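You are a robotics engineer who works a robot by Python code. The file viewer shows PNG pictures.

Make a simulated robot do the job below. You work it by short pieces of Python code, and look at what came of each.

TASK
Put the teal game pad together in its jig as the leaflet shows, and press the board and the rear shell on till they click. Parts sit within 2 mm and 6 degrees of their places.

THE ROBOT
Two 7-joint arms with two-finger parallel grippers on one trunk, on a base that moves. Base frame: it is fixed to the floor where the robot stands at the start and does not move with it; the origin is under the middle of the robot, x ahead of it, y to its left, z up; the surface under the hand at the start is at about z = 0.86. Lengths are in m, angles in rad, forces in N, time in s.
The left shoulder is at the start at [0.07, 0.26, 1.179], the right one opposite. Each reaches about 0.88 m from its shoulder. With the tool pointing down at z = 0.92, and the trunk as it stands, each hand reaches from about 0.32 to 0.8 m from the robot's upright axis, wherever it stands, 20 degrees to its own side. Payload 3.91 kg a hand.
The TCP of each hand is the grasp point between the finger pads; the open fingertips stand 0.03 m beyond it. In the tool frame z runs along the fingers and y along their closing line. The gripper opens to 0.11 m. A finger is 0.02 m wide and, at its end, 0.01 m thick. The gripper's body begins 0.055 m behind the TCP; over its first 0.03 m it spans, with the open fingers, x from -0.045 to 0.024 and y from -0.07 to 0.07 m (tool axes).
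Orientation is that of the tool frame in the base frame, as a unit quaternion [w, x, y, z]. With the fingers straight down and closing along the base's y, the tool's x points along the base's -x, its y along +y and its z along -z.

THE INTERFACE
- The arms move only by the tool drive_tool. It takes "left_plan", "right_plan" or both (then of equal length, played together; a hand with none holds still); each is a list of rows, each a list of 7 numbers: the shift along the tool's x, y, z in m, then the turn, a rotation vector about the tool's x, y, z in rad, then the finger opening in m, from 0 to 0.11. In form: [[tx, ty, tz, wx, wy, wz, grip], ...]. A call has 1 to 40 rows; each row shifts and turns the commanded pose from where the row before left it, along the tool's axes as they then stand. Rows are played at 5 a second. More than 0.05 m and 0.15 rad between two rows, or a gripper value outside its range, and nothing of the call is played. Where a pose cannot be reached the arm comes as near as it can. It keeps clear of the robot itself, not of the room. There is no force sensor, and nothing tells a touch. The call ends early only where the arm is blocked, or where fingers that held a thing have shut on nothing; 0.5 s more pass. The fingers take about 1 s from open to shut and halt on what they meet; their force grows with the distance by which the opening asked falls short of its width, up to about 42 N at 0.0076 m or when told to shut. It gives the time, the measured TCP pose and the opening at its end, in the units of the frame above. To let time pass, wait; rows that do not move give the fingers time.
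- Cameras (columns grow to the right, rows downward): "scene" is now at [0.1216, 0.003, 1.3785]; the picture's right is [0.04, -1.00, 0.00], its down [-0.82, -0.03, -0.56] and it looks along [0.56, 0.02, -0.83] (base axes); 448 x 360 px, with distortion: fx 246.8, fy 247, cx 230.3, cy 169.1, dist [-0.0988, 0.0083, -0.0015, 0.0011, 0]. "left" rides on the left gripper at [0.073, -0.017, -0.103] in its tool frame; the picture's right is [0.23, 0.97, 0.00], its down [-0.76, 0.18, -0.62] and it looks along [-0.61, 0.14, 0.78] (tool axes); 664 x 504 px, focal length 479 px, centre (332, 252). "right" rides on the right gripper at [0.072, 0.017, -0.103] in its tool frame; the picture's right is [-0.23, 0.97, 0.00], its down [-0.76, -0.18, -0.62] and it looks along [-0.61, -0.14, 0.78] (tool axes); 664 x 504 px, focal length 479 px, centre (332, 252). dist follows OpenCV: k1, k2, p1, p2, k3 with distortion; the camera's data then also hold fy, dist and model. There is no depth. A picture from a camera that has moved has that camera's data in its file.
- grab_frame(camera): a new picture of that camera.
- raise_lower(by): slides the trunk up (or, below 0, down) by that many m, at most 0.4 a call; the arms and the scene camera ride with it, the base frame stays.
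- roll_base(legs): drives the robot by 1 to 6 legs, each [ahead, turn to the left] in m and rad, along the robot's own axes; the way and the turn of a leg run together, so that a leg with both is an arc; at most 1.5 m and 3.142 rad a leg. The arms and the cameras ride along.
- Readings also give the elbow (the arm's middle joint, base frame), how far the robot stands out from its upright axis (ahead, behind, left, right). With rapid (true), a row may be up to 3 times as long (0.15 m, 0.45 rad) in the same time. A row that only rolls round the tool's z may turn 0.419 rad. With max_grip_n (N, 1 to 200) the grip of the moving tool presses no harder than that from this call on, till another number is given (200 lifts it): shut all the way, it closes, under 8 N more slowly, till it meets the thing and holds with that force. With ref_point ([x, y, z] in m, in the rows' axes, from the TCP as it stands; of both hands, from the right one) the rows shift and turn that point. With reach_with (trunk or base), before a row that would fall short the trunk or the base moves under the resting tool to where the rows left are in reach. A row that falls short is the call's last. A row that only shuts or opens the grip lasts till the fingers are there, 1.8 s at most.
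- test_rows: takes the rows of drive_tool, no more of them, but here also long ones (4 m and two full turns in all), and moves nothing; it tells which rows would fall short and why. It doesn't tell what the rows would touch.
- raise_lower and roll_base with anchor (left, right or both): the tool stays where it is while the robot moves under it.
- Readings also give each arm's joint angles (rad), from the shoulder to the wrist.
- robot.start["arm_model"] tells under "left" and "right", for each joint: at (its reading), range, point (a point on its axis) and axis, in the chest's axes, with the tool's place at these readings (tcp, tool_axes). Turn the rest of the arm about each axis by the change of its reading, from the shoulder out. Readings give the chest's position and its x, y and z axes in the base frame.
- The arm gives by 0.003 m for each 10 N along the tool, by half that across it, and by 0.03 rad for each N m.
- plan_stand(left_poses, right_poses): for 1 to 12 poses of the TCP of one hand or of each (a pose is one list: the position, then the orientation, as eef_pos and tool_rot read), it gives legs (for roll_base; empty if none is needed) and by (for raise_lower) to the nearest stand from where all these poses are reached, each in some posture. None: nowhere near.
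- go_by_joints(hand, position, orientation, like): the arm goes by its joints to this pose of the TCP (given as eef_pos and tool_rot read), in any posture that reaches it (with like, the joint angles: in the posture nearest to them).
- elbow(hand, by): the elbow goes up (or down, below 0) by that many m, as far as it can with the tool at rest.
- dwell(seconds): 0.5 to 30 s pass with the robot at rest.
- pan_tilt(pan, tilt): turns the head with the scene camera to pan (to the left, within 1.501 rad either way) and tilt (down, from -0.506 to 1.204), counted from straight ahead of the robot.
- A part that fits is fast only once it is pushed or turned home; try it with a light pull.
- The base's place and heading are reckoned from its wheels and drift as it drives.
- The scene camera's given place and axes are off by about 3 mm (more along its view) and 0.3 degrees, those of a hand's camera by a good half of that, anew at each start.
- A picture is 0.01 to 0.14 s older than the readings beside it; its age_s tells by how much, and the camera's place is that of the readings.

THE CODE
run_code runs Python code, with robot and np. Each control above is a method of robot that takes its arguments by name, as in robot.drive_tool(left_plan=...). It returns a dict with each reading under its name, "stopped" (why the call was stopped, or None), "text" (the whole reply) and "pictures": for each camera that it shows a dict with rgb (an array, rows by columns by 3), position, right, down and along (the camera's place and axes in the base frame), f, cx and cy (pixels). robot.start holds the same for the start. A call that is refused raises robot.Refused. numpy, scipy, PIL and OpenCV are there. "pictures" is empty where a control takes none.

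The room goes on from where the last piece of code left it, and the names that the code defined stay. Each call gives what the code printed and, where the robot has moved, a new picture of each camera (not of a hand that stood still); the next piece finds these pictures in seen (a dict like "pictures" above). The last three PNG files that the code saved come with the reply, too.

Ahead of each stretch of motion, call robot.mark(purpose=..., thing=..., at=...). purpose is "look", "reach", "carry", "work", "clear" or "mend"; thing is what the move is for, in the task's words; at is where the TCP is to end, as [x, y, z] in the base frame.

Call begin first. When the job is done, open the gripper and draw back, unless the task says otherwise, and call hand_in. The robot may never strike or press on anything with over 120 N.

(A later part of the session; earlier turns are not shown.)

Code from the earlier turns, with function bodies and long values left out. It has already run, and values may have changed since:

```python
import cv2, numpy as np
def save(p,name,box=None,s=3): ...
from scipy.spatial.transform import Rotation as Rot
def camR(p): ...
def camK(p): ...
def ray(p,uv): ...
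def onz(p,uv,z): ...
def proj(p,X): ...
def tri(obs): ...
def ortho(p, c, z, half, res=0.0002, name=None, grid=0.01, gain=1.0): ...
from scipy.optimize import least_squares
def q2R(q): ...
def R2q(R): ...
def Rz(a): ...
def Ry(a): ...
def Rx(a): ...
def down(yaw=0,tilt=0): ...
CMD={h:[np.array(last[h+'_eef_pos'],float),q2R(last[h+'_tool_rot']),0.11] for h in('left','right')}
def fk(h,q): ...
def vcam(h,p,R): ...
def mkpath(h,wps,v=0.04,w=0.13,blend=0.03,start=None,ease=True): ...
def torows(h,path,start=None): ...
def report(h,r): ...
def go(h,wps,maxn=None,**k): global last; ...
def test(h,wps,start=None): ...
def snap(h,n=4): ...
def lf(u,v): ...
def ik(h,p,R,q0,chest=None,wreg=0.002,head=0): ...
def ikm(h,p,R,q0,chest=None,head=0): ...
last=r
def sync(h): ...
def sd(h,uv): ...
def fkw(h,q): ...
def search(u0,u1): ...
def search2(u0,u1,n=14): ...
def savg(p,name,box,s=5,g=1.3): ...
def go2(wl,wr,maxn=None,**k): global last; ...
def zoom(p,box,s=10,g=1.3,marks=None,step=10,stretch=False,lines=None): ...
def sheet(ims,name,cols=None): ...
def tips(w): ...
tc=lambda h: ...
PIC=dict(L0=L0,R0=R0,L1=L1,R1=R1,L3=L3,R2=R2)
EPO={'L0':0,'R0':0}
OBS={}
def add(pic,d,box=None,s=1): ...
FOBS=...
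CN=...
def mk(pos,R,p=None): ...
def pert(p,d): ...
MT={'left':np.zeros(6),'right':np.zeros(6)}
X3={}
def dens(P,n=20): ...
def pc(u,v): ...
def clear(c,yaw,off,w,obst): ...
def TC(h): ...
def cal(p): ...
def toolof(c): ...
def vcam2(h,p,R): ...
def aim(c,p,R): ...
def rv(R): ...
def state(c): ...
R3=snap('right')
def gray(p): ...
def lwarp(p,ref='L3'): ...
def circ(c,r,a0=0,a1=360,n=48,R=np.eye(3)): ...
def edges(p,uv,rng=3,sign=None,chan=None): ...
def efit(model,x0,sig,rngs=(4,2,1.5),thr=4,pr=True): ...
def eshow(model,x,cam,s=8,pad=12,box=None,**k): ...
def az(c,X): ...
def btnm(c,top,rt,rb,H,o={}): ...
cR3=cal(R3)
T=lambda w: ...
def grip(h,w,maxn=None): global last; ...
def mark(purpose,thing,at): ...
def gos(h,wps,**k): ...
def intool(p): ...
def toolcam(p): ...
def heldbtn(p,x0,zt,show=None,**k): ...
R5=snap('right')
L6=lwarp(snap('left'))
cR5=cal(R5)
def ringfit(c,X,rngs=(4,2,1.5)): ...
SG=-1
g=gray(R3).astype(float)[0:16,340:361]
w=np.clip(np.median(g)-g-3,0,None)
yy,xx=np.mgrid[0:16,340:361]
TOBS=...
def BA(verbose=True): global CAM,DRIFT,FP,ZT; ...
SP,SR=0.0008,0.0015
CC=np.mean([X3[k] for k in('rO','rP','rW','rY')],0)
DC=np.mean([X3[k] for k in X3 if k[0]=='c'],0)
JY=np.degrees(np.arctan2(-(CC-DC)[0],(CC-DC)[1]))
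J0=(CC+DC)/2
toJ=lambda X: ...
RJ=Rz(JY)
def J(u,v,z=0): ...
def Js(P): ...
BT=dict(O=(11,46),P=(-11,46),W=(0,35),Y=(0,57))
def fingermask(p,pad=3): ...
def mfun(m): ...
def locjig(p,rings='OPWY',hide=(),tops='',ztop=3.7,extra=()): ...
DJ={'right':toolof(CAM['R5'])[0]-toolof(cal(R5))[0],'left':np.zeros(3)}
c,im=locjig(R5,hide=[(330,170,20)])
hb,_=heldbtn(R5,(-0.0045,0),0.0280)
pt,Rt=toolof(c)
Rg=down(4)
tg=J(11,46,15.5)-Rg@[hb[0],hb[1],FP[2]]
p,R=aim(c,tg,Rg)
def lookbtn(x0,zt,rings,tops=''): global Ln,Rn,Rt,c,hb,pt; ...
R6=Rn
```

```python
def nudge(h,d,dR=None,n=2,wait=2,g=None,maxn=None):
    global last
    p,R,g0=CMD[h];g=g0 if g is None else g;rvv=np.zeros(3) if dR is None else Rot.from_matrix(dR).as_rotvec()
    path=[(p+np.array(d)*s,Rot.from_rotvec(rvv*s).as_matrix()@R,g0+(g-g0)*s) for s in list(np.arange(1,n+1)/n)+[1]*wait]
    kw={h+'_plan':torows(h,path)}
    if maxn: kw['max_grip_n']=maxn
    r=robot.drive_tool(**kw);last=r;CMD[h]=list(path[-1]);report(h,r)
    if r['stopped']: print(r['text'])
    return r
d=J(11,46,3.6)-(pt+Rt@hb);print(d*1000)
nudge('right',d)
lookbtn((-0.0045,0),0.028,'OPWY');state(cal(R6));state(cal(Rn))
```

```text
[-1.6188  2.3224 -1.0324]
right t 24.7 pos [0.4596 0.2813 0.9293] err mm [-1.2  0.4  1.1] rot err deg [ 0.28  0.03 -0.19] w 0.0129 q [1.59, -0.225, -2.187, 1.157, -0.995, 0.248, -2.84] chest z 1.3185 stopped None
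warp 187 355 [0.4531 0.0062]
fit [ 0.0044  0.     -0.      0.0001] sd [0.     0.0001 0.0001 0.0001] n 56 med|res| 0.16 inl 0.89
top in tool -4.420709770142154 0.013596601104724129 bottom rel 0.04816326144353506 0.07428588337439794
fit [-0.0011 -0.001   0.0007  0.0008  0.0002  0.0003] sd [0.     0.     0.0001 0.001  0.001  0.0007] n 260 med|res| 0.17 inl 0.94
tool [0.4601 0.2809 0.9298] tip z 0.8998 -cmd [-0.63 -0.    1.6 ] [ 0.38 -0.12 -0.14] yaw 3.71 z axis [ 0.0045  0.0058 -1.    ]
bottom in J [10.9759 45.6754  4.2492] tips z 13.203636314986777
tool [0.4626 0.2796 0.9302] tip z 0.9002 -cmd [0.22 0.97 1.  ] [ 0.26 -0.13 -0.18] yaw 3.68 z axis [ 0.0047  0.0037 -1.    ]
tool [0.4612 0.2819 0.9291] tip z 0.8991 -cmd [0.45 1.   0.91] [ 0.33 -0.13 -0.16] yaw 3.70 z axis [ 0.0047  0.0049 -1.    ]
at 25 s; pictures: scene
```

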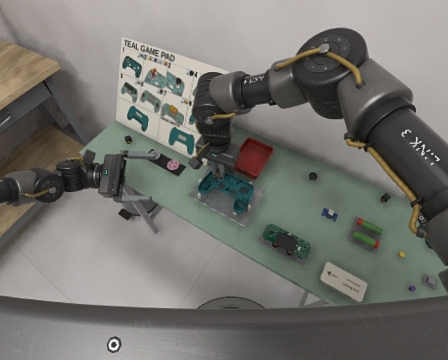

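```python
def seg(a,b,n=10,t=0.15): a,b=np.array(a,float),np.array(b,float);return np.linspace(a+(b-a)*t,b-(b-a)*t,n)
def crosspts(L,w): return np.array([(L,w),(w,w),(w,L),(-w,L),(-w,w),(-L,w),(-L,-w),(-w,-w),(-w,-L),(w,-L),(w,-w),(L,-w),(L,w)])
def crossJ(L,w,z,u0=0,v0=-46):
    P=Js([(a+u0,b+v0,z) for a,b in crosspts(L,w)]);return [seg(P[i],P[i+1],8) for i in range(12)]
c5=CAM['R5']
mod=lambda x:[(c5,e) for e in crossJ(x[0],x[1],-0.3,x[2],x[3])]
xc=efit(mod,[12,4.6,0,-46],[.3]*4,rngs=(1.5,1))
mod2=lambda x:[(c5,circ(J(x[0],s*x[1]+x[3],-4.5),x[2]/1000,-100,100,30)) for s in(1,-1)]
xs=efit(mod2,[-20,20,10.5,0],[1]*4,rngs=(6,3,1.5))
EXTRA=crossJ(xc[0],xc[1],-0.3,xc[2],xc[3])
u=proj(TC('right'),[hb,hb-[0,0,0.011]])
for p in(R5,R6,Rn):
    c,im=locjig(p,'OPWY',[(*u[0],20),(*u[1],25)],extra=EXTRA);pt,Rt=toolof(c);print('bottom in J',toJ(pt+Rt@hb),'tips z',toJ(pt+Rt@[0,0,FP[2]])[2])
b=pt+Rt@hb;a=az(Ln,b)
sheet([im,zoom(Ln,(225,80,295,145),s=14,marks=proj(Ln,pt+T(Rn['w'])@Rt.T),lines=[proj(Ln,circ(b,0.0055,a-90,a+90))])],'a.png')
sheet([eshow(mod,xc,c5),eshow(mod2,xs,c5,s=5)],'b.png')
```

```text
fit [ 11.9182   4.4229   0.0279 -46.0828] sd [0.0243 0.0176 0.0202 0.0201] n 96 med|res| 0.07 inl 1.00
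fit [-19.4426  21.0295  10.1363  -0.0738] sd [0.0517 0.0244 0.0332 0.0238] n 60 med|res| 0.08 inl 0.98
fit [-0.0003  0.0004 -0.0007  0.0051 -0.0009  0.0023] sd [0.     0.     0.0001 0.0011 0.001  0.0005] n 508 med|res| 0.14 inl 0.97
tool [0.4586 0.2848 0.9578] tip z 0.9278 -cmd [-1.81  2.56  2.76] [0.29 0.11 0.23] yaw 4.23 z axis [-0.002   0.0051 -1.    ]
bottom in J [ 8.917  49.4548 32.2053] tips z 41.187941318854506
fit [-0.0008 -0.0005 -0.0001  0.0066  0.0003  0.0028] sd [0.     0.     0.0001 0.0011 0.0009 0.0005] n 381 med|res| 0.13 inl 0.97
tool [0.4619 0.2788 0.9301] tip z 0.9001 -cmd [-0.53  0.21  0.88] [ 0.63 -0.11 -0.02] yaw 3.83 z axis [ 0.0044  0.0103 -0.9999]
bottom in J [12.7891 43.8478  4.5601] tips z 13.513027413109779
fit [-0.0011 -0.0009  0.0007  0.0255 -0.0006  0.0114] sd [0.0001 0.     0.0001 0.0015 0.001  0.0007] n 329 med|res| 0.21 inl 0.87
tool [0.4601 0.28   0.9298] tip z 0.8998 -cmd [-0.67 -0.96  1.65] [ 1.79 -0.16  0.5 ] yaw 4.35 z axis [ 0.005   0.0305 -0.9995]
bottom in J [10.9478 45.7358  4.3238] tips z 13.261182455489351
at 25 s; pictures: b.png
```

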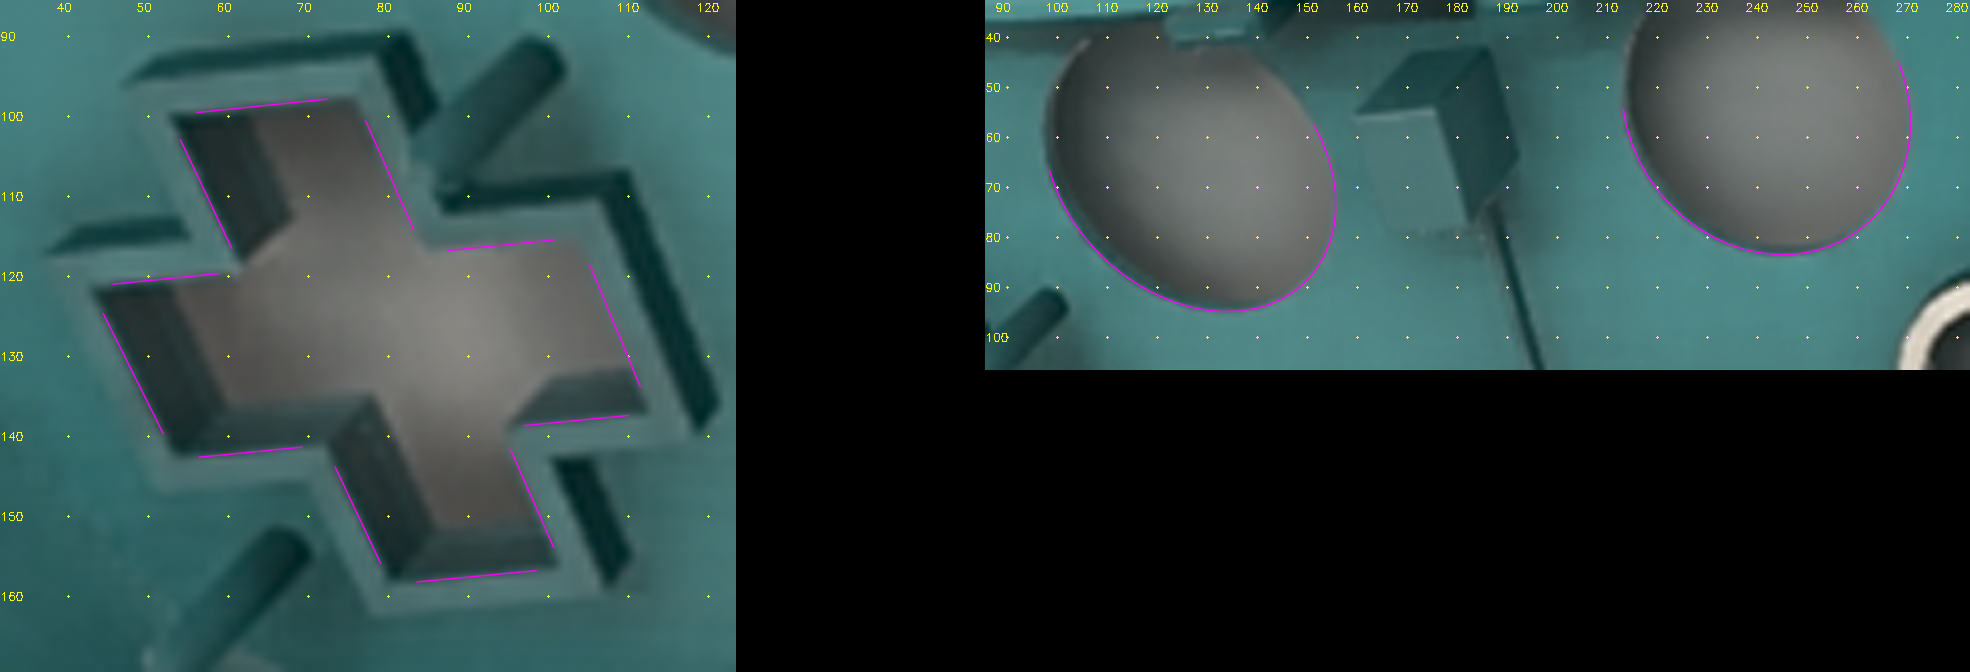

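```python
EXTRA=EXTRA+[circ(J(xs[0],s*xs[1]+xs[3],-4.5),xs[2]/1000,-60,60,16) for s in(1,-1)]*0
def efit(model,x0,sig,rngs=(4,2,1.5),thr=4,pr=True,xi=None):
    x0=np.array(x0,float);x=x0.copy() if xi is None else np.array(xi,float);sig=np.array(sig,float)*np.ones(len(x0))
    for rng in rngs:
        E=[]
        for m in model(x):
            o=dict(m[2]) if len(m)>2 else {};msk=o.pop('mask',None);uv=proj(m[0],m[1]);e,n,g=edges(m[0],uv,rng,**o)
            ok=(g>thr)&(uv[:,0]>2)&(uv[:,0]<661)&(uv[:,1]>2)&(uv[:,1]<501)
            if msk is not None: ok&=msk(uv)
            E.append((e,n,ok))
        def f(z):
            xx=x0+z*sig
            return np.concatenate([(((proj(m[0],m[1])-e)*n).sum(1))[ok]/0.3 for m,(e,n,ok) in zip(model(xx),E)]+[np.repeat(z,100)/10])
        s=least_squares(f,(x-x0)/sig,loss='cauchy',f_scale=max(1.0,rng*0.7));x=x0+s.x*sig
    res=s.fun[:-100*len(x)]*0.3;sd_=np.sqrt(np.diag(np.linalg.pinv(s.jac.T@s.jac)))*sig
    if pr: print('fit',x,'sd',sd_,'n',len(res),'med|res| %.2f'%np.median(np.abs(res)),'inl %.2f'%(np.abs(res)<0.7).mean())
    return x
def locjig(p,rings='OPWY',hide=(),tops='',ztop=3.7,extra=None,box=(255,80,405,230)):
    c0=cal(p);m=fingermask(p);extra=EXTRA if extra is None else extra
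    for (x,y,r_) in hide: cv2.circle(m,(int(x),int(y)),int(r_),1,-1)
    mf=mfun(m);cur=[]
    for n in rings:
        cur+=[(circ(J(*BT[n]),0.00587),dict(chan=(1,-.3,-.3),sign=-1,mask=mf)),(circ(J(*BT[n]),0.00752),dict(chan=(1,-.3,-.3),sign=1,mask=mf))]
    for n in tops:
        a=az(c0,J(*BT[n]));cur+=[(circ(J(*BT[n],ztop),0.0068,a+95,a+265,24),dict(mask=mf))]
    ctr=toolof(c0)[0]+[0,0,-0.04]
    def cam(x): Rr=cv2.Rodrigues(x[3:6])[0];return mk(ctr+Rr@(c0['position']-ctr)+x[:3],Rr@camR(c0),c0)
    mod=lambda x:(lambda c:[(c,a,o) for a,o in cur])(cam(x))
    sg=[.0006]*3+[.0007]*3
    x=efit(mod,np.zeros(6),sg,rngs=(6,3),thr=2.5,pr=False)
    for v in(17,-17): cur+=[(circ(J(12.1,v,10.75),0.0034,n=24),dict(mask=mf))]
    for e in extra: cur+=[(e,dict(mask=mf))]
    x=efit(mod,np.zeros(6),sg,rngs=(1.5,1.25),thr=2.5,xi=x);c=cam(x);c['dx']=x;state(c)
    return c,eshow(mod,x,c0,box=box,s=6)
for p in(R5,R6,Rn):
    c,im=locjig(p,'OPWY',[(*u[0],20),(*u[1],25)]);pt,Rt=toolof(c);print('bottom in J',toJ(pt+Rt@hb),'tips z',toJ(pt+Rt@[0,0,FP[2]])[2])
def showbtn(name,box=(230,80,300,145)):
    b=pt+Rt@hb;a=az(Ln,b)
    sheet([im,zoom(Ln,box,s=13,marks=proj(Ln,pt+T(Rn['w'])@Rt.T),lines=[proj(Ln,circ(b,0.0055,a-90,a+90))])],name)
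showbtn('a.png')
```

```text
fit [-0.0001  0.0005 -0.0011  0.0011 -0.0002  0.0008] sd [0.     0.     0.0001 0.0006 0.0007 0.0003] n 506 med|res| 0.14 inl 0.98
tool [0.4588 0.285  0.9573] tip z 0.9273 -cmd [-1.6   2.81  2.34] [0.07 0.15 0.14] yaw 4.14 z axis [-0.0026  0.0011 -1.    ]
bottom in J [ 9.0952 49.5499 31.7828] tips z 40.76998475450211
fit [-0.0006 -0.0005 -0.0005  0.002   0.      0.0007] sd [0.     0.     0.0001 0.0006 0.0007 0.0003] n 384 med|res| 0.13 inl 0.98
tool [0.462  0.2789 0.9297] tip z 0.8997 -cmd [-0.35  0.35  0.45] [ 0.37 -0.13 -0.14] yaw 3.72 z axis [ 0.0046  0.0057 -1.    ]
bottom in J [12.9857 43.8179  4.1321] tips z 13.085906757006494
fit [-0.0009 -0.001   0.0003  0.0012  0.0001  0.0003] sd [0.     0.     0.0001 0.0006 0.0007 0.0003] n 355 med|res| 0.12 inl 0.97
tool [0.4603 0.2809 0.9294] tip z 0.8994 -cmd [-0.46 -0.05  1.26] [ 0.4  -0.12 -0.14] yaw 3.71 z axis [ 0.0046  0.0062 -1.    ]
bottom in J [11.1473 45.6583  3.9085] tips z 12.862184901879958
at 25 s; pictures: a.png
```

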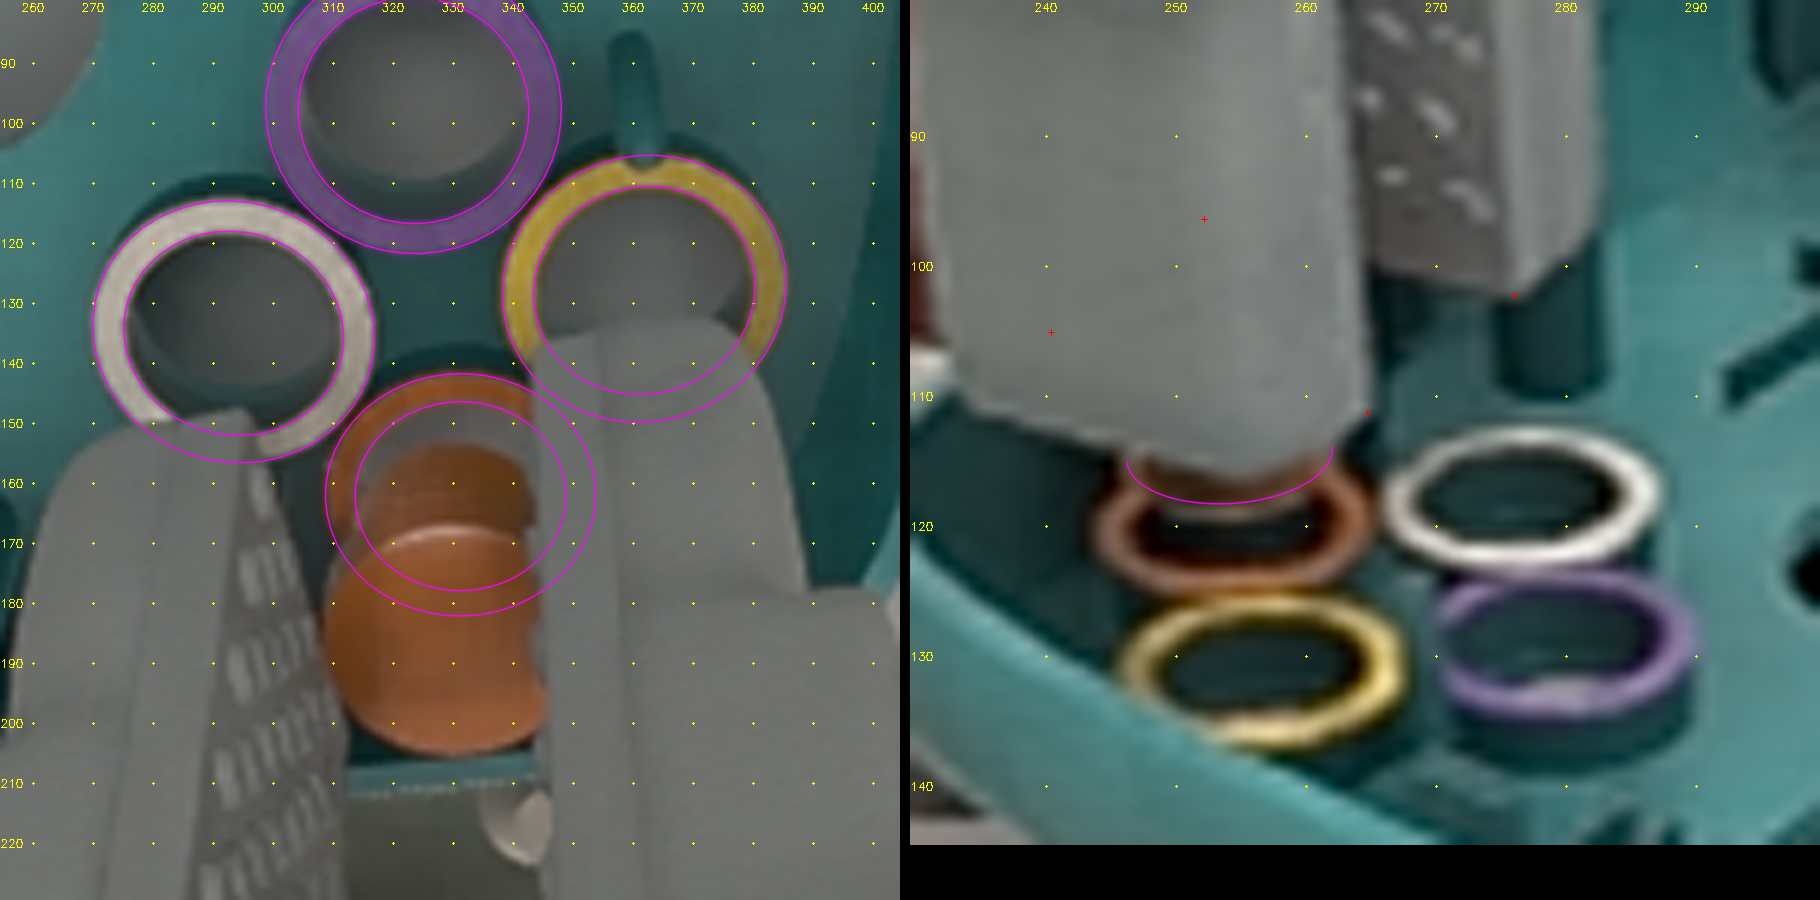

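```python
def lookbtn(x0,zt,rings,tops=''):
    global Rn,Ln,c,hb,pt,Rt,im
    Rn=snap('right');Ln=lwarp(snap('left'));hb,im1=heldbtn(Rn,x0,zt);u=proj(TC('right'),[hb,hb-[0,0,0.011]])
    c,im=locjig(Rn,rings,[(*u[0],20),(*u[1],25)],tops);pt,Rt=toolof(c);print('bottom in J',toJ(pt+Rt@hb),'tips z',toJ(pt+Rt@[0,0,FP[2]])[2])
d=J(11,46,0.8)-(pt+Rt@hb);nudge('right',d,wait=1)
lookbtn((-0.0045,0),0.028,'OPWY');showbtn('a.png')
```

```text
right t 25.4 pos [0.4597 0.2828 0.9261] err mm [-0.9  1.5  1. ] rot err deg [ 0.28  0.03 -0.19] w 0.0129 q [1.583, -0.23, -2.19, 1.143, -0.991, 0.25, -2.843] chest z 1.3185 stopped None
warp 214 355 [0.4918 0.0033]
fit [ 0.0045  0.     -0.0016  0.0014] sd [0.     0.     0.0001 0.0001] n 50 med|res| 0.20 inl 0.82
top in tool -4.486494639317349 0.044189692663401295 bottom rel 1.6283864279614537 1.3776331473101355
fit [-0.0005  0.0007 -0.0003  0.0013  0.      0.0008] sd [0.     0.     0.0001 0.0006 0.0007 0.0003] n 330 med|res| 0.12 inl 0.97
tool [0.46   0.2826 0.9263] tip z 0.8963 -cmd [-0.61  1.36  1.21] [ 0.26 -0.05 -0.19] yaw 3.67 z axis [ 0.0033  0.0037 -1.    ]
bottom in J [ 9.0633 48.4392  0.7432] tips z 9.704317657496464
at 25 s; pictures: scene, a.png
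```

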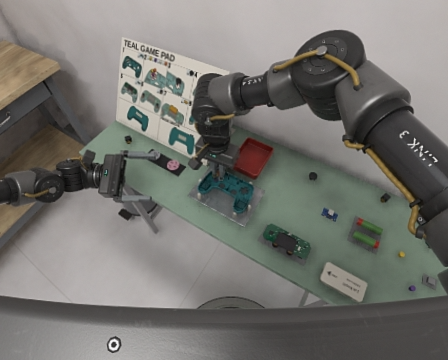

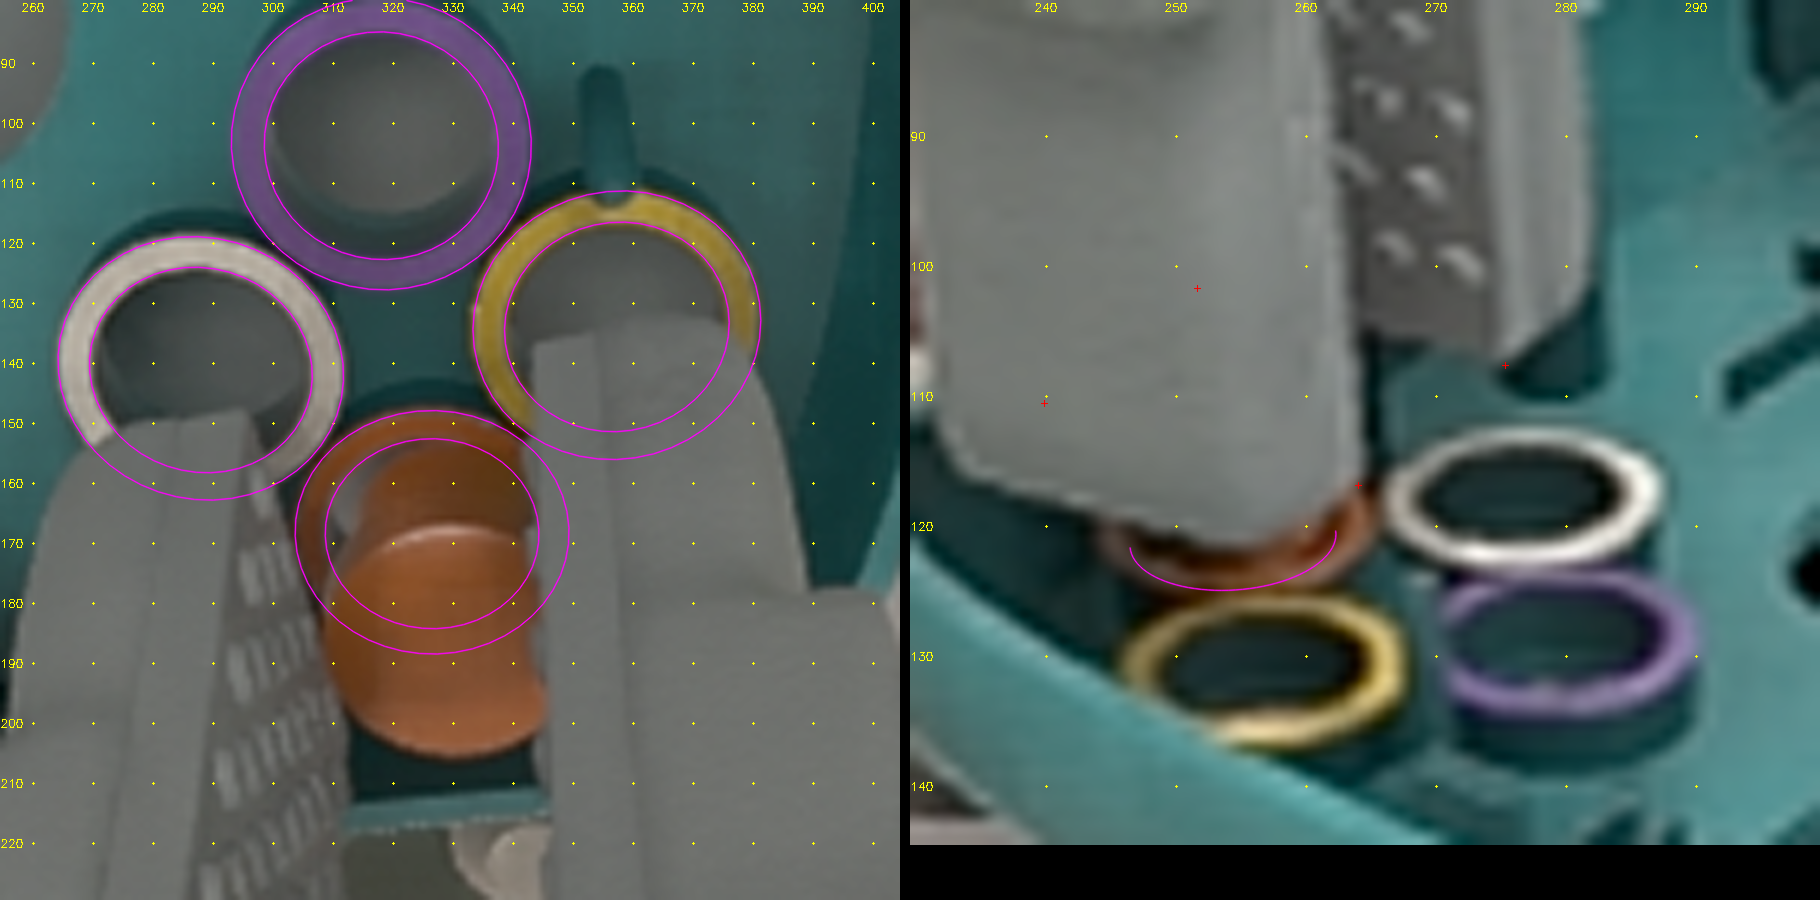

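```python
HB=np.array([-0.0043,0.00003,0.0392])
def lookb(rings,tops=''):
    global Rn,Ln,c,hb,pt,Rt,im
    Rn=snap('right');Ln=lwarp(snap('left'));hb=HB;u=proj(TC('right'),[hb,hb-[0,0,0.011]])
    c,im=locjig(Rn,rings,[(*u[0],20),(*u[1],25)],tops);pt,Rt=toolof(c);print('bottom in J',toJ(pt+Rt@hb),'tips z',toJ(pt+Rt@[0,0,FP[2]])[2])
lookb('OPWY')
d=J(11,46,0.8)-(pt+Rt@HB);d[2]=0;print(d*1000);nudge('right',d*0.8,n=1,wait=1)
lookb('OPWY');showbtn('a.png')
```

```text
warp 155 355 [ 0.4957 -0.004 ]
fit [-0.0005  0.0007 -0.0003  0.0013 -0.      0.0008] sd [0.     0.     0.0001 0.0006 0.0007 0.0003] n 333 med|res| 0.13 inl 0.97
tool [0.46   0.2826 0.9263] tip z 0.8963 -cmd [-0.61  1.36  1.22] [ 0.26 -0.05 -0.19] yaw 3.67 z axis [ 0.0033  0.0038 -1.    ]
bottom in J [10.6628 47.2317  0.7477] tips z 9.708495489081258
[ 0.2673 -1.2487  0.    ]
right t 25.9 pos [0.4612 0.2795 0.9255] err mm [ 0.3 -0.8  0.4] rot err deg [ 0.28  0.03 -0.19] w 0.0129 q [1.583, -0.227, -2.19, 1.15, -0.991, 0.248, -2.843] chest z 1.3185 stopped None
warp 200 355 [0.4141 0.0754]
fit [ 0.0003  0.0007 -0.0006  0.0006  0.0001  0.0031] sd [0.     0.     0.0001 0.0006 0.0007 0.0003] n 332 med|res| 0.13 inl 0.98
tool [0.4606 0.281  0.9262] tip z 0.8962 -cmd [-0.28  0.73  1.14] [ 0.34 -0.16 -0.12] yaw 3.74 z axis [ 0.0052  0.0051 -1.    ]
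bottom in J [11.3656 45.6968  0.6823] tips z 9.63452452029101
at 26 s; pictures: scene, a.png
```

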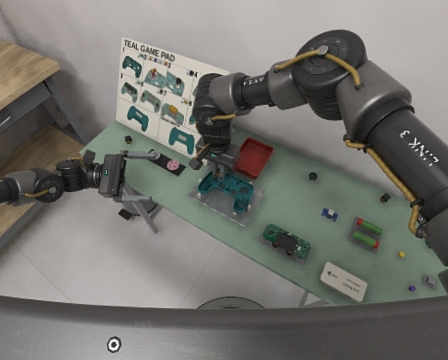

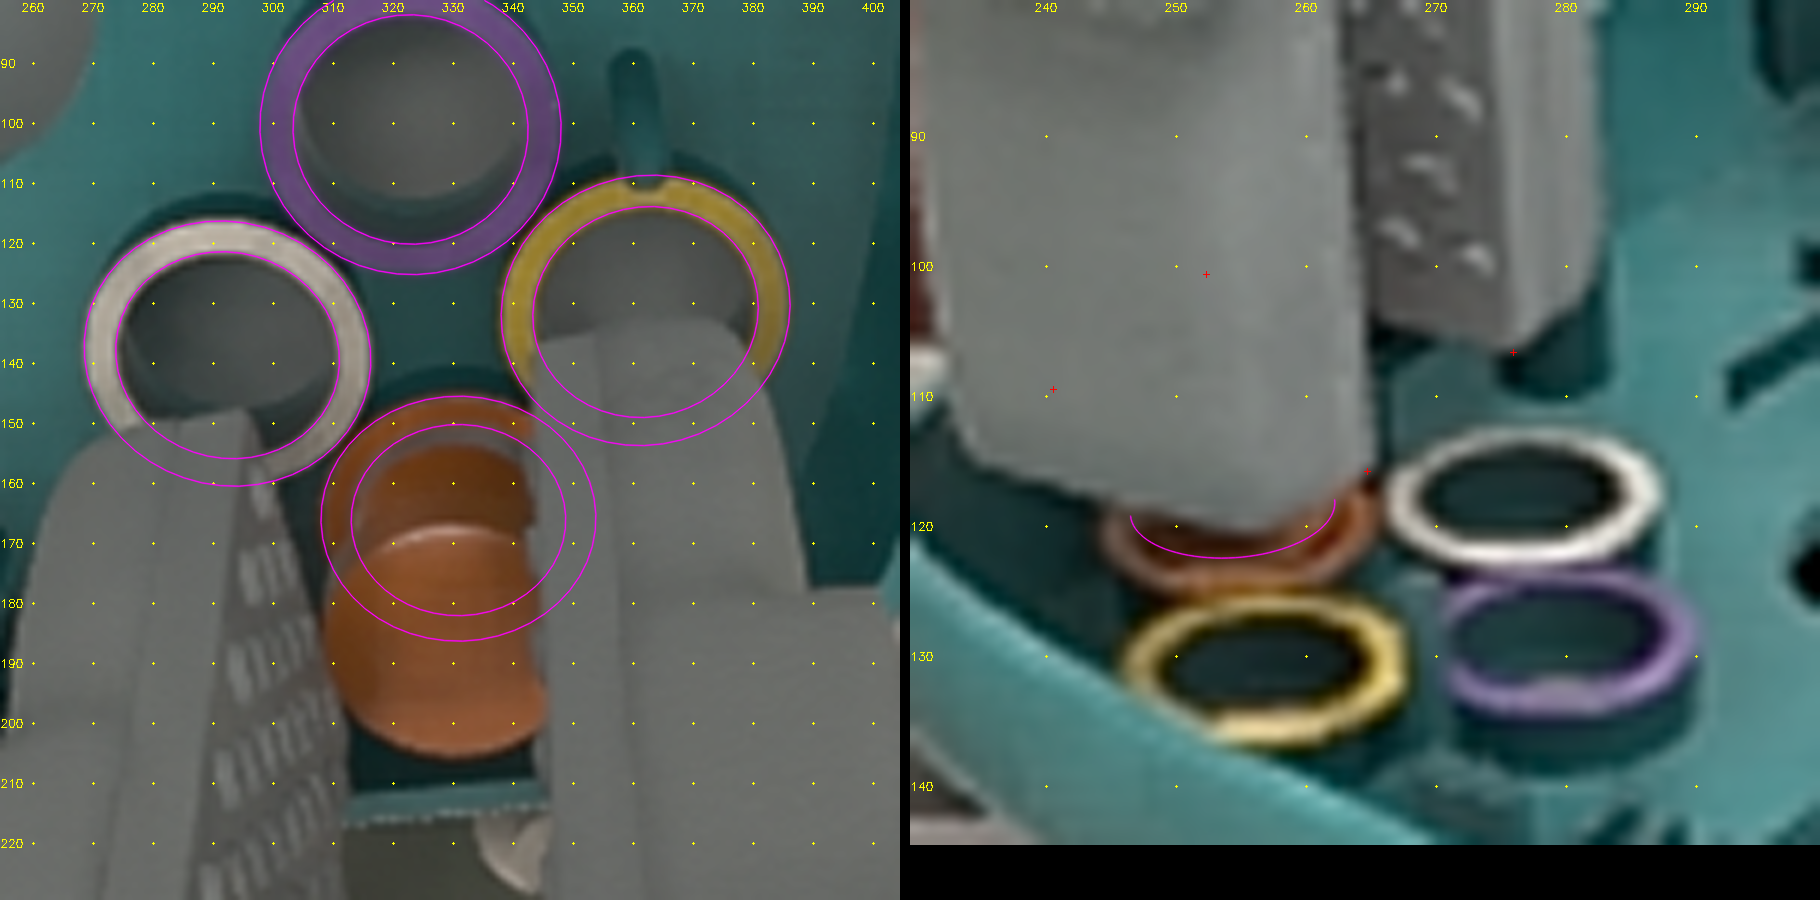

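```python
mark("clear","orange button",CMD['right'][0])
grip('right',0.017)
lookb('PWY');showbtn('a.png')
```

```text
right t 26.5 pos [0.4609 0.2809 0.9256] err mm [0.  0.6 0.5] rot err deg [-0.17 -0.33 -0.08] w 0.0171 q [1.583, -0.236, -2.196, 1.138, -0.998, 0.253, -2.845] chest z 1.318 stopped None
warp 198 355 [ 0.4061 -0.055 ]
fit [ 0.0005 -0.0003 -0.      0.0001  0.0001  0.0028] sd [0.     0.     0.0001 0.0006 0.0007 0.0003] n 332 med|res| 0.11 inl 0.98
tool [0.4602 0.2818 0.9262] tip z 0.8962 -cmd [-0.7   1.54  1.18] [-0.05 -0.35 -0.08] yaw 3.78 z axis [ 0.0086 -0.0016 -1.    ]
bottom in J [11.0465 46.2312  0.7342] tips z 9.674016916696115
at 27 s; pictures: scene, right, a.png
```

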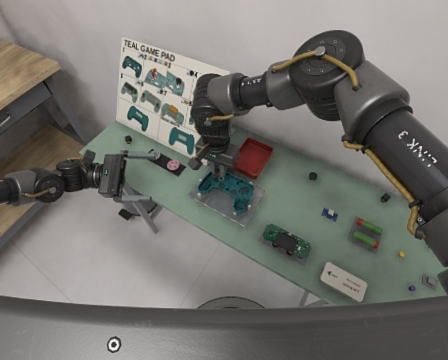

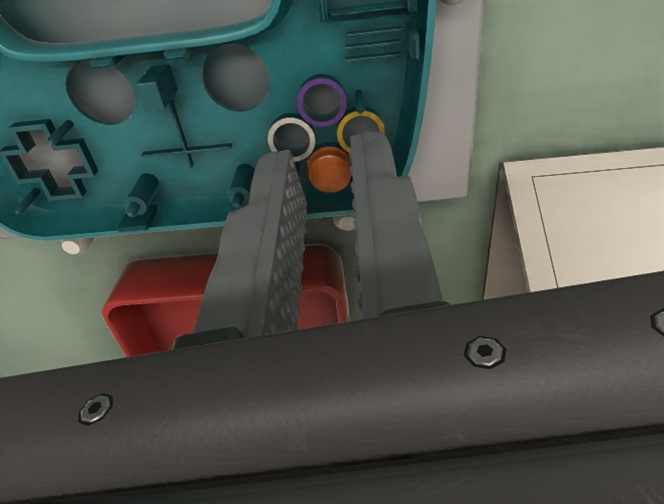

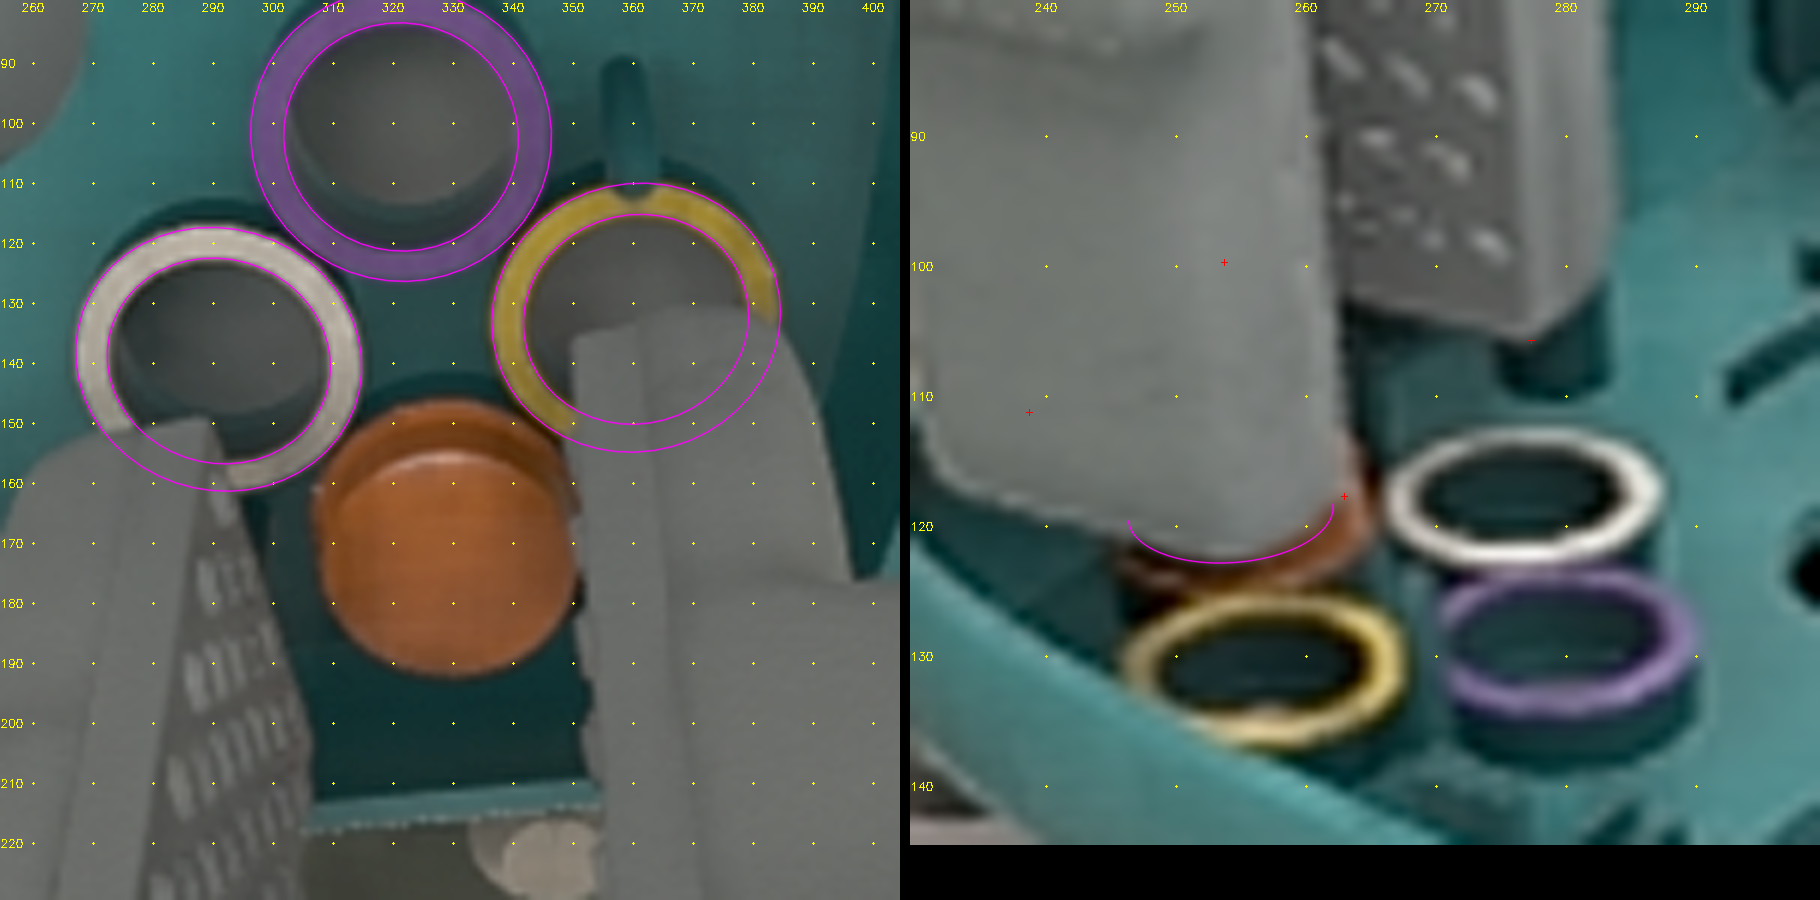

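```python
mod=lambda x:[(c,circ(J(x[0],x[1],x[2]),0.0068,az(c,J(11,46))+95,az(c,J(11,46))+265,30))]
efit(mod,[11,46,3.7],[0.1,0.3,2],rngs=(3,1.5))
BP={n:onz(CAM['R0'],np.array(uv)/2-.25,0.873) for n,uv in dict(Y=(394.5,433),P=(248,313),W=(63,451)).items()};print(BP)
Rg=down(-122);tg=BP['Y']+[0,0,0.058]-Rg@[0.003,0,0]
p0=CMD['right'][0];R0_=CMD['right'][1]
mark("reach","yellow button",tg-[0,0,0.03])
r=gos('right',[(p0+[0,0,0.05],None,None,0.025),(np.r_[tg[:2]+[0,0.03],0.975],Rg,0.03),(tg,Rg,0.03,0.02)])
def fuse(p):
    """camera pose averaged with the TCP reading"""
    c=cal(p);pt,Rt=toolof(c);return mk(c['position']+0.4*(p['tcp']-pt),camR(c),c)
def seebtn(n,rngs=(10,4,1.5)):
    global Rn,c,pt,Rt,im
    Rn=snap('right');c=fuse(Rn);state(c);pt,Rt=toolof(c);X=BP[n]
    mod=lambda x:btnm(c,[x[0],x[1],0.8732],x[2],0.0055,0.0112)[:1]
    x=efit(mod,[X[0],X[1],0.0068],[.003,.003,.0001],rngs=rngs)
    mod=lambda x:btnm(c,[x[0],x[1],0.8732],x[2],0.0055*x[2]/0.0068,0.0112*x[2]/0.0068)
    x=efit(mod,x,[.003,.003,.001],rngs=(2,1.5));BP[n]=np.r_[x[:2],0.8732];print('r mm',x[2]*1000,'in tool',Rt.T@(BP[n]-pt)*1000)
    im=eshow(mod,x,c,box=(260,80,410,220),s=6)
seebtn('Y');sheet([im],'a.png')
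```

```text
fit [10.9887 46.0072  4.3193] sd [0.0987 0.0337 0.1629] n 29 med|res| 0.08 inl 1.00
{'Y': array([ 0.4711, -0.2747,  0.873 ]), 'P': array([ 0.3928, -0.3149,  0.873 ]), 'W': array([ 0.4441, -0.4466,  0.873 ])}
every row is in reach
right t 31.6 pos [ 0.4688 -0.2782  0.931 ] err mm [-0.8 -0.9  0. ] rot err deg [ 0.06 -0.1   0.15] w 0.0287 q [1.592, 1.417, -2.157, 2.25, -1.108, -0.34, -1.349] chest z 1.3167 stopped None
tool [ 0.469  -0.2787  0.9321] tip z 0.9021 -cmd [-0.59 -1.49  1.09] [ 0.02 -0.08 -0.02] yaw -122.02 z axis [ 0.0013  0.0003 -1.    ]
fit [ 0.4706 -0.2743  0.0068] sd [0.0001 0.     0.    ] n 40 med|res| 0.05 inl 1.00
fit [ 0.4706 -0.2743  0.0068] sd [0. 0. 0.] n 82 med|res| 0.09 inl 0.96
r mm 6.828339558946697 in tool [ 4.57   -1.0254 58.8912]
at 32 s; pictures: scene, right, a.png
```

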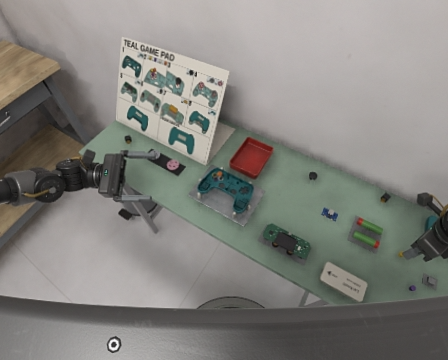

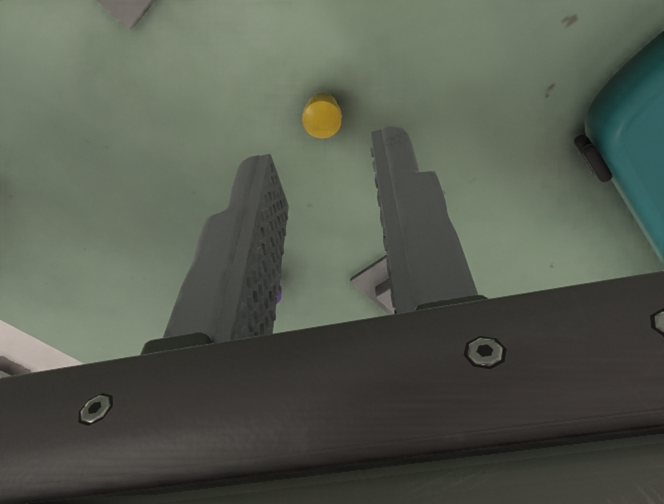

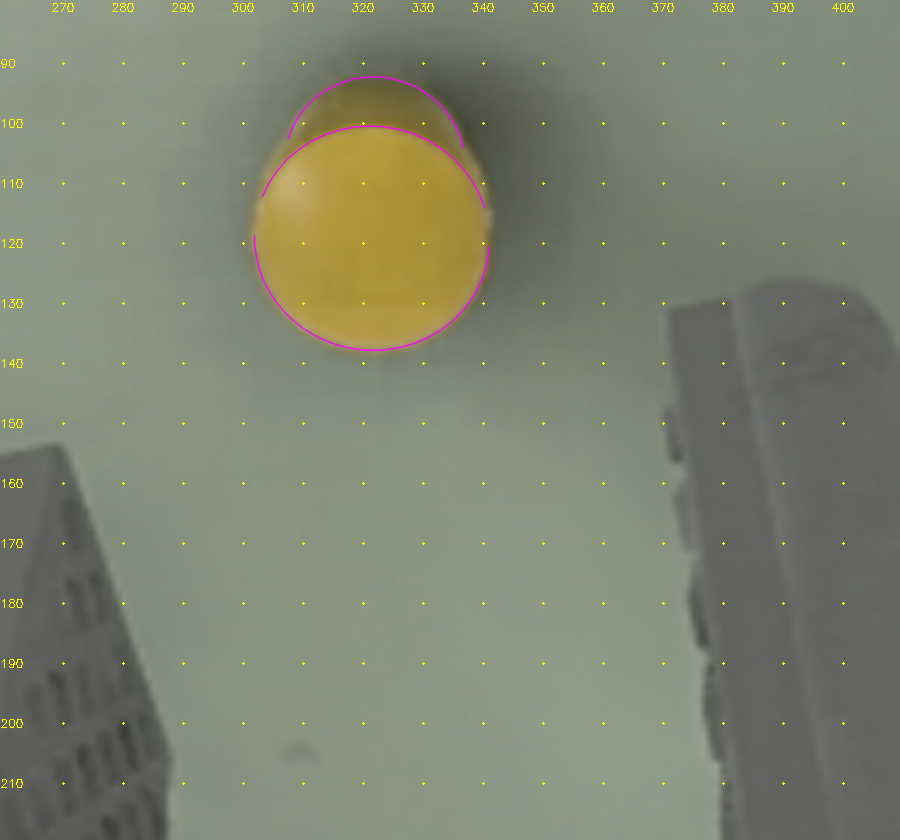

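```python
OFF={'right':np.array([-0.1,0.5,0.5])/1000,'left':np.array([-0.8,1.2,-0.4])/1000}
def aimb(c,p,R,k=0.5):
    h=c['h'];pt,Rt=toolof(c);off=k*(pt-CMD[h][0])+(1-k)*OFF[h];return np.array(p)-off,R
tg=BP['Y']-Rg@[0.004,0,0.0283]
p,R=aimb(c,tg,Rg);go('right',[(p,R,0.024,0.012)])
seebtn('Y',(5,2));sheet([im],'a.png')
```

```text
right t 32.6 pos [ 0.4679 -0.2779  0.8996] err mm [-0.9 -0.7 -1.1] rot err deg [0.   0.   0.15] w 0.0246 q [1.491, 1.372, -2.183, 2.183, -0.983, -0.391, -1.401] chest z 1.3169 stopped None
tool [ 0.468  -0.2776  0.8995] tip z 0.8695 -cmd [-0.87 -0.38 -1.17] [-0.01  0.1   0.01] yaw -121.99 z axis [-0.0017 -0.0001 -1.    ]
fit [ 0.4707 -0.2741  0.0067] sd [0. 0. 0.] n 40 med|res| 0.07 inl 1.00
fit [ 0.4708 -0.274   0.0068] sd [0. 0. 0.] n 82 med|res| 0.13 inl 0.98
r mm 6.791950292089898 in tool [ 4.5531  0.568  26.3326]
at 33 s; pictures: scene, right, a.png
```

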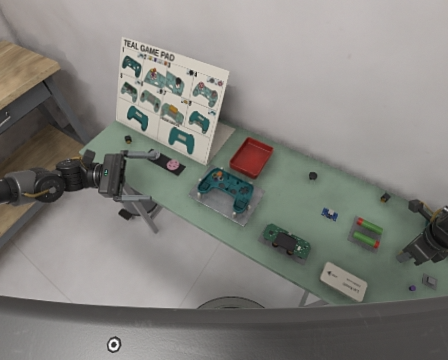

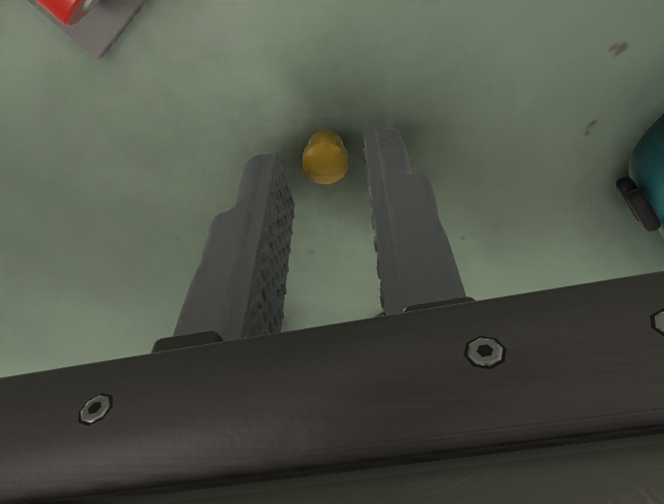

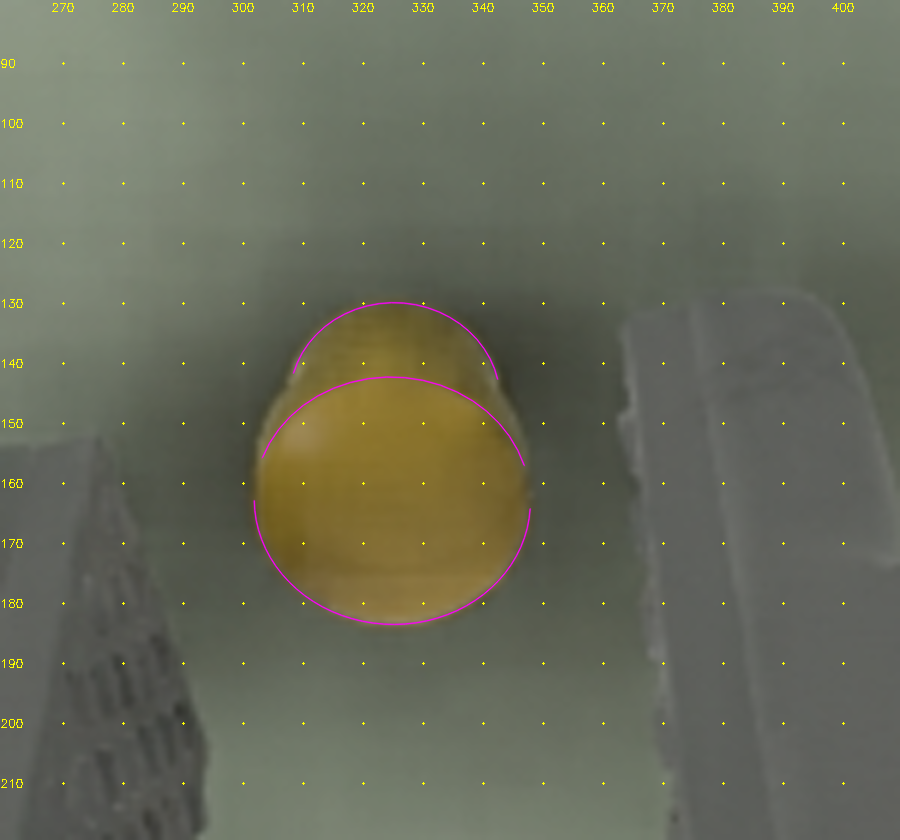

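```python
nudge('right',Rg@[0,0.0003,-0.0013],n=1,wait=0,g=0.02)
seebtn('Y',(4,2));sheet([im],'a.png')
```

```text
right t 33.3 pos [ 0.4684 -0.2778  0.9011] err mm [-0.7 -0.4 -0.9] rot err deg [ 0.06 -0.1   0.15] w 0.0209 q [1.497, 1.375, -2.18, 2.189, -0.991, -0.387, -1.398] chest z 1.3169 stopped None
tool [ 0.4678 -0.2772  0.9023] tip z 0.8723 -cmd [-1.27  0.12  0.31] [-0.01  0.02 -0.01] yaw -122.01 z axis [-0.0004 -0.0002 -1.    ]
fit [ 0.4701 -0.2741  0.0067] sd [0. 0. 0.] n 40 med|res| 0.08 inl 1.00
fit [ 0.4702 -0.2741  0.0068] sd [0. 0. 0.] n 83 med|res| 0.13 inl 0.98
r mm 6.798040479184709 in tool [ 3.956   0.328  29.1181]
at 33 s; pictures: scene, right, a.png
```

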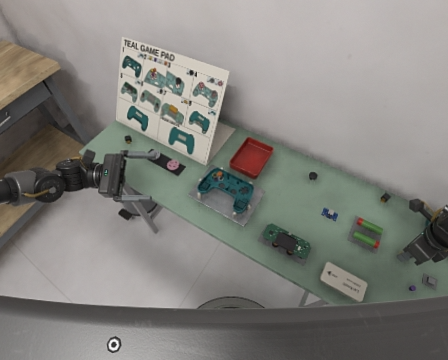

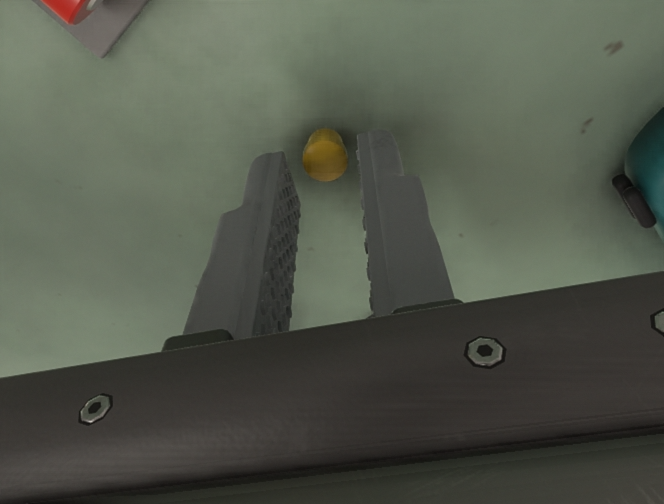

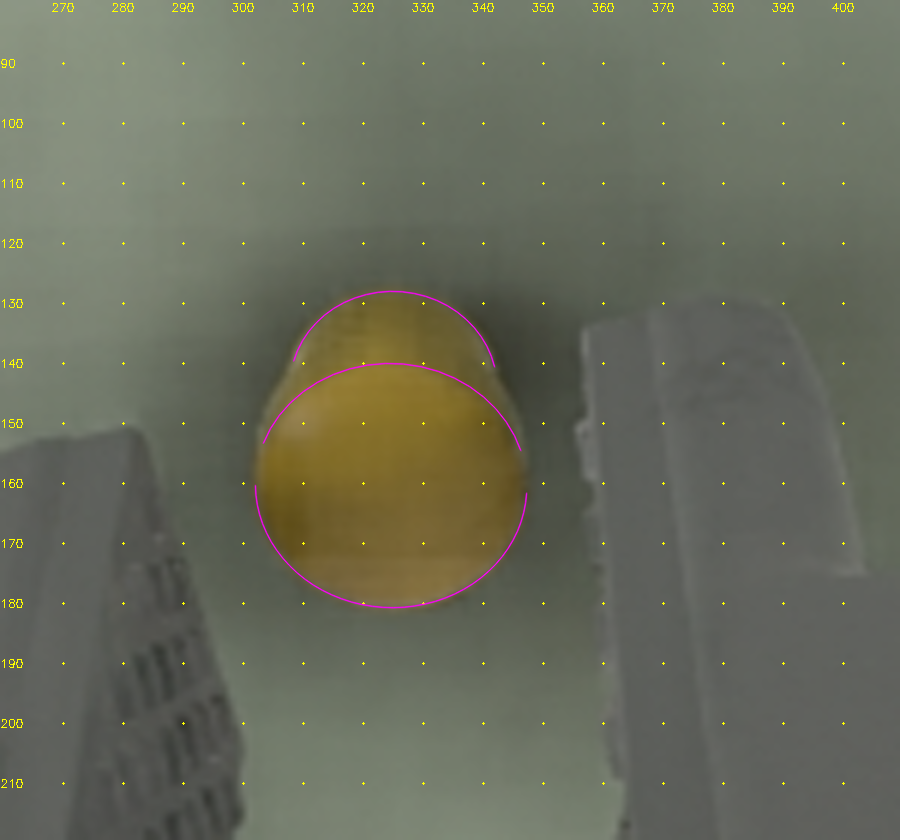

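```python
def closing(h,d,n=5,maxn=None):
    global last
    p,R,g=CMD[h];rows=[[float(x) for x in R.T@np.array(d)]+[0,0,0,0.0],[0,0,0,0,0,0,0.0]]+[[0,0,0,0,0,0,0.0]]*(n-2)
    kw={h+'_plan':rows}
    if maxn: kw['max_grip_n']=maxn
    r=robot.drive_tool(**kw);last=r;CMD[h]=[p+np.array(d),R,0.0];report(h,r)
closing('right',[0,0,-0.0007],maxn=6)
Rn=snap('right');c=fuse(Rn);state(c);pt,Rt=toolof(c);ZB=(Rt.T@(BP['Y']-pt))[2];print(Rt.T@(BP['Y']-pt))
hb,im=heldbtn(Rn,(0.0042,0),ZB);sheet([im],'a.png')
```

```text
right t 35.1 pos [ 0.4691 -0.2771  0.8998] err mm [ 0.   0.3 -1.5] rot err deg [ 0.06 -0.1   0.15] w 0.0127 q [1.494, 1.372, -2.182, 2.185, -0.986, -0.387, -1.4] chest z 1.3169 stopped None
tool [ 0.469  -0.2773  0.9006] tip z 0.8706 -cmd [-0.08  0.1  -0.68] [ 0.03 -0.    0.09] yaw -121.91 z axis [-0.      0.0005 -1.    ]
[ 0.0033 -0.0007  0.0274]
fit [-0.0041  0.0002  0.     -0.0001] sd [0.     0.     0.     0.0001] n 67 med|res| 0.14 inl 0.90
top in tool 4.065980861662806 0.23741011781403432 bottom rel -0.0289740976946874 -0.06587252936763509
at 35 s; pictures: scene, right, a.png
```

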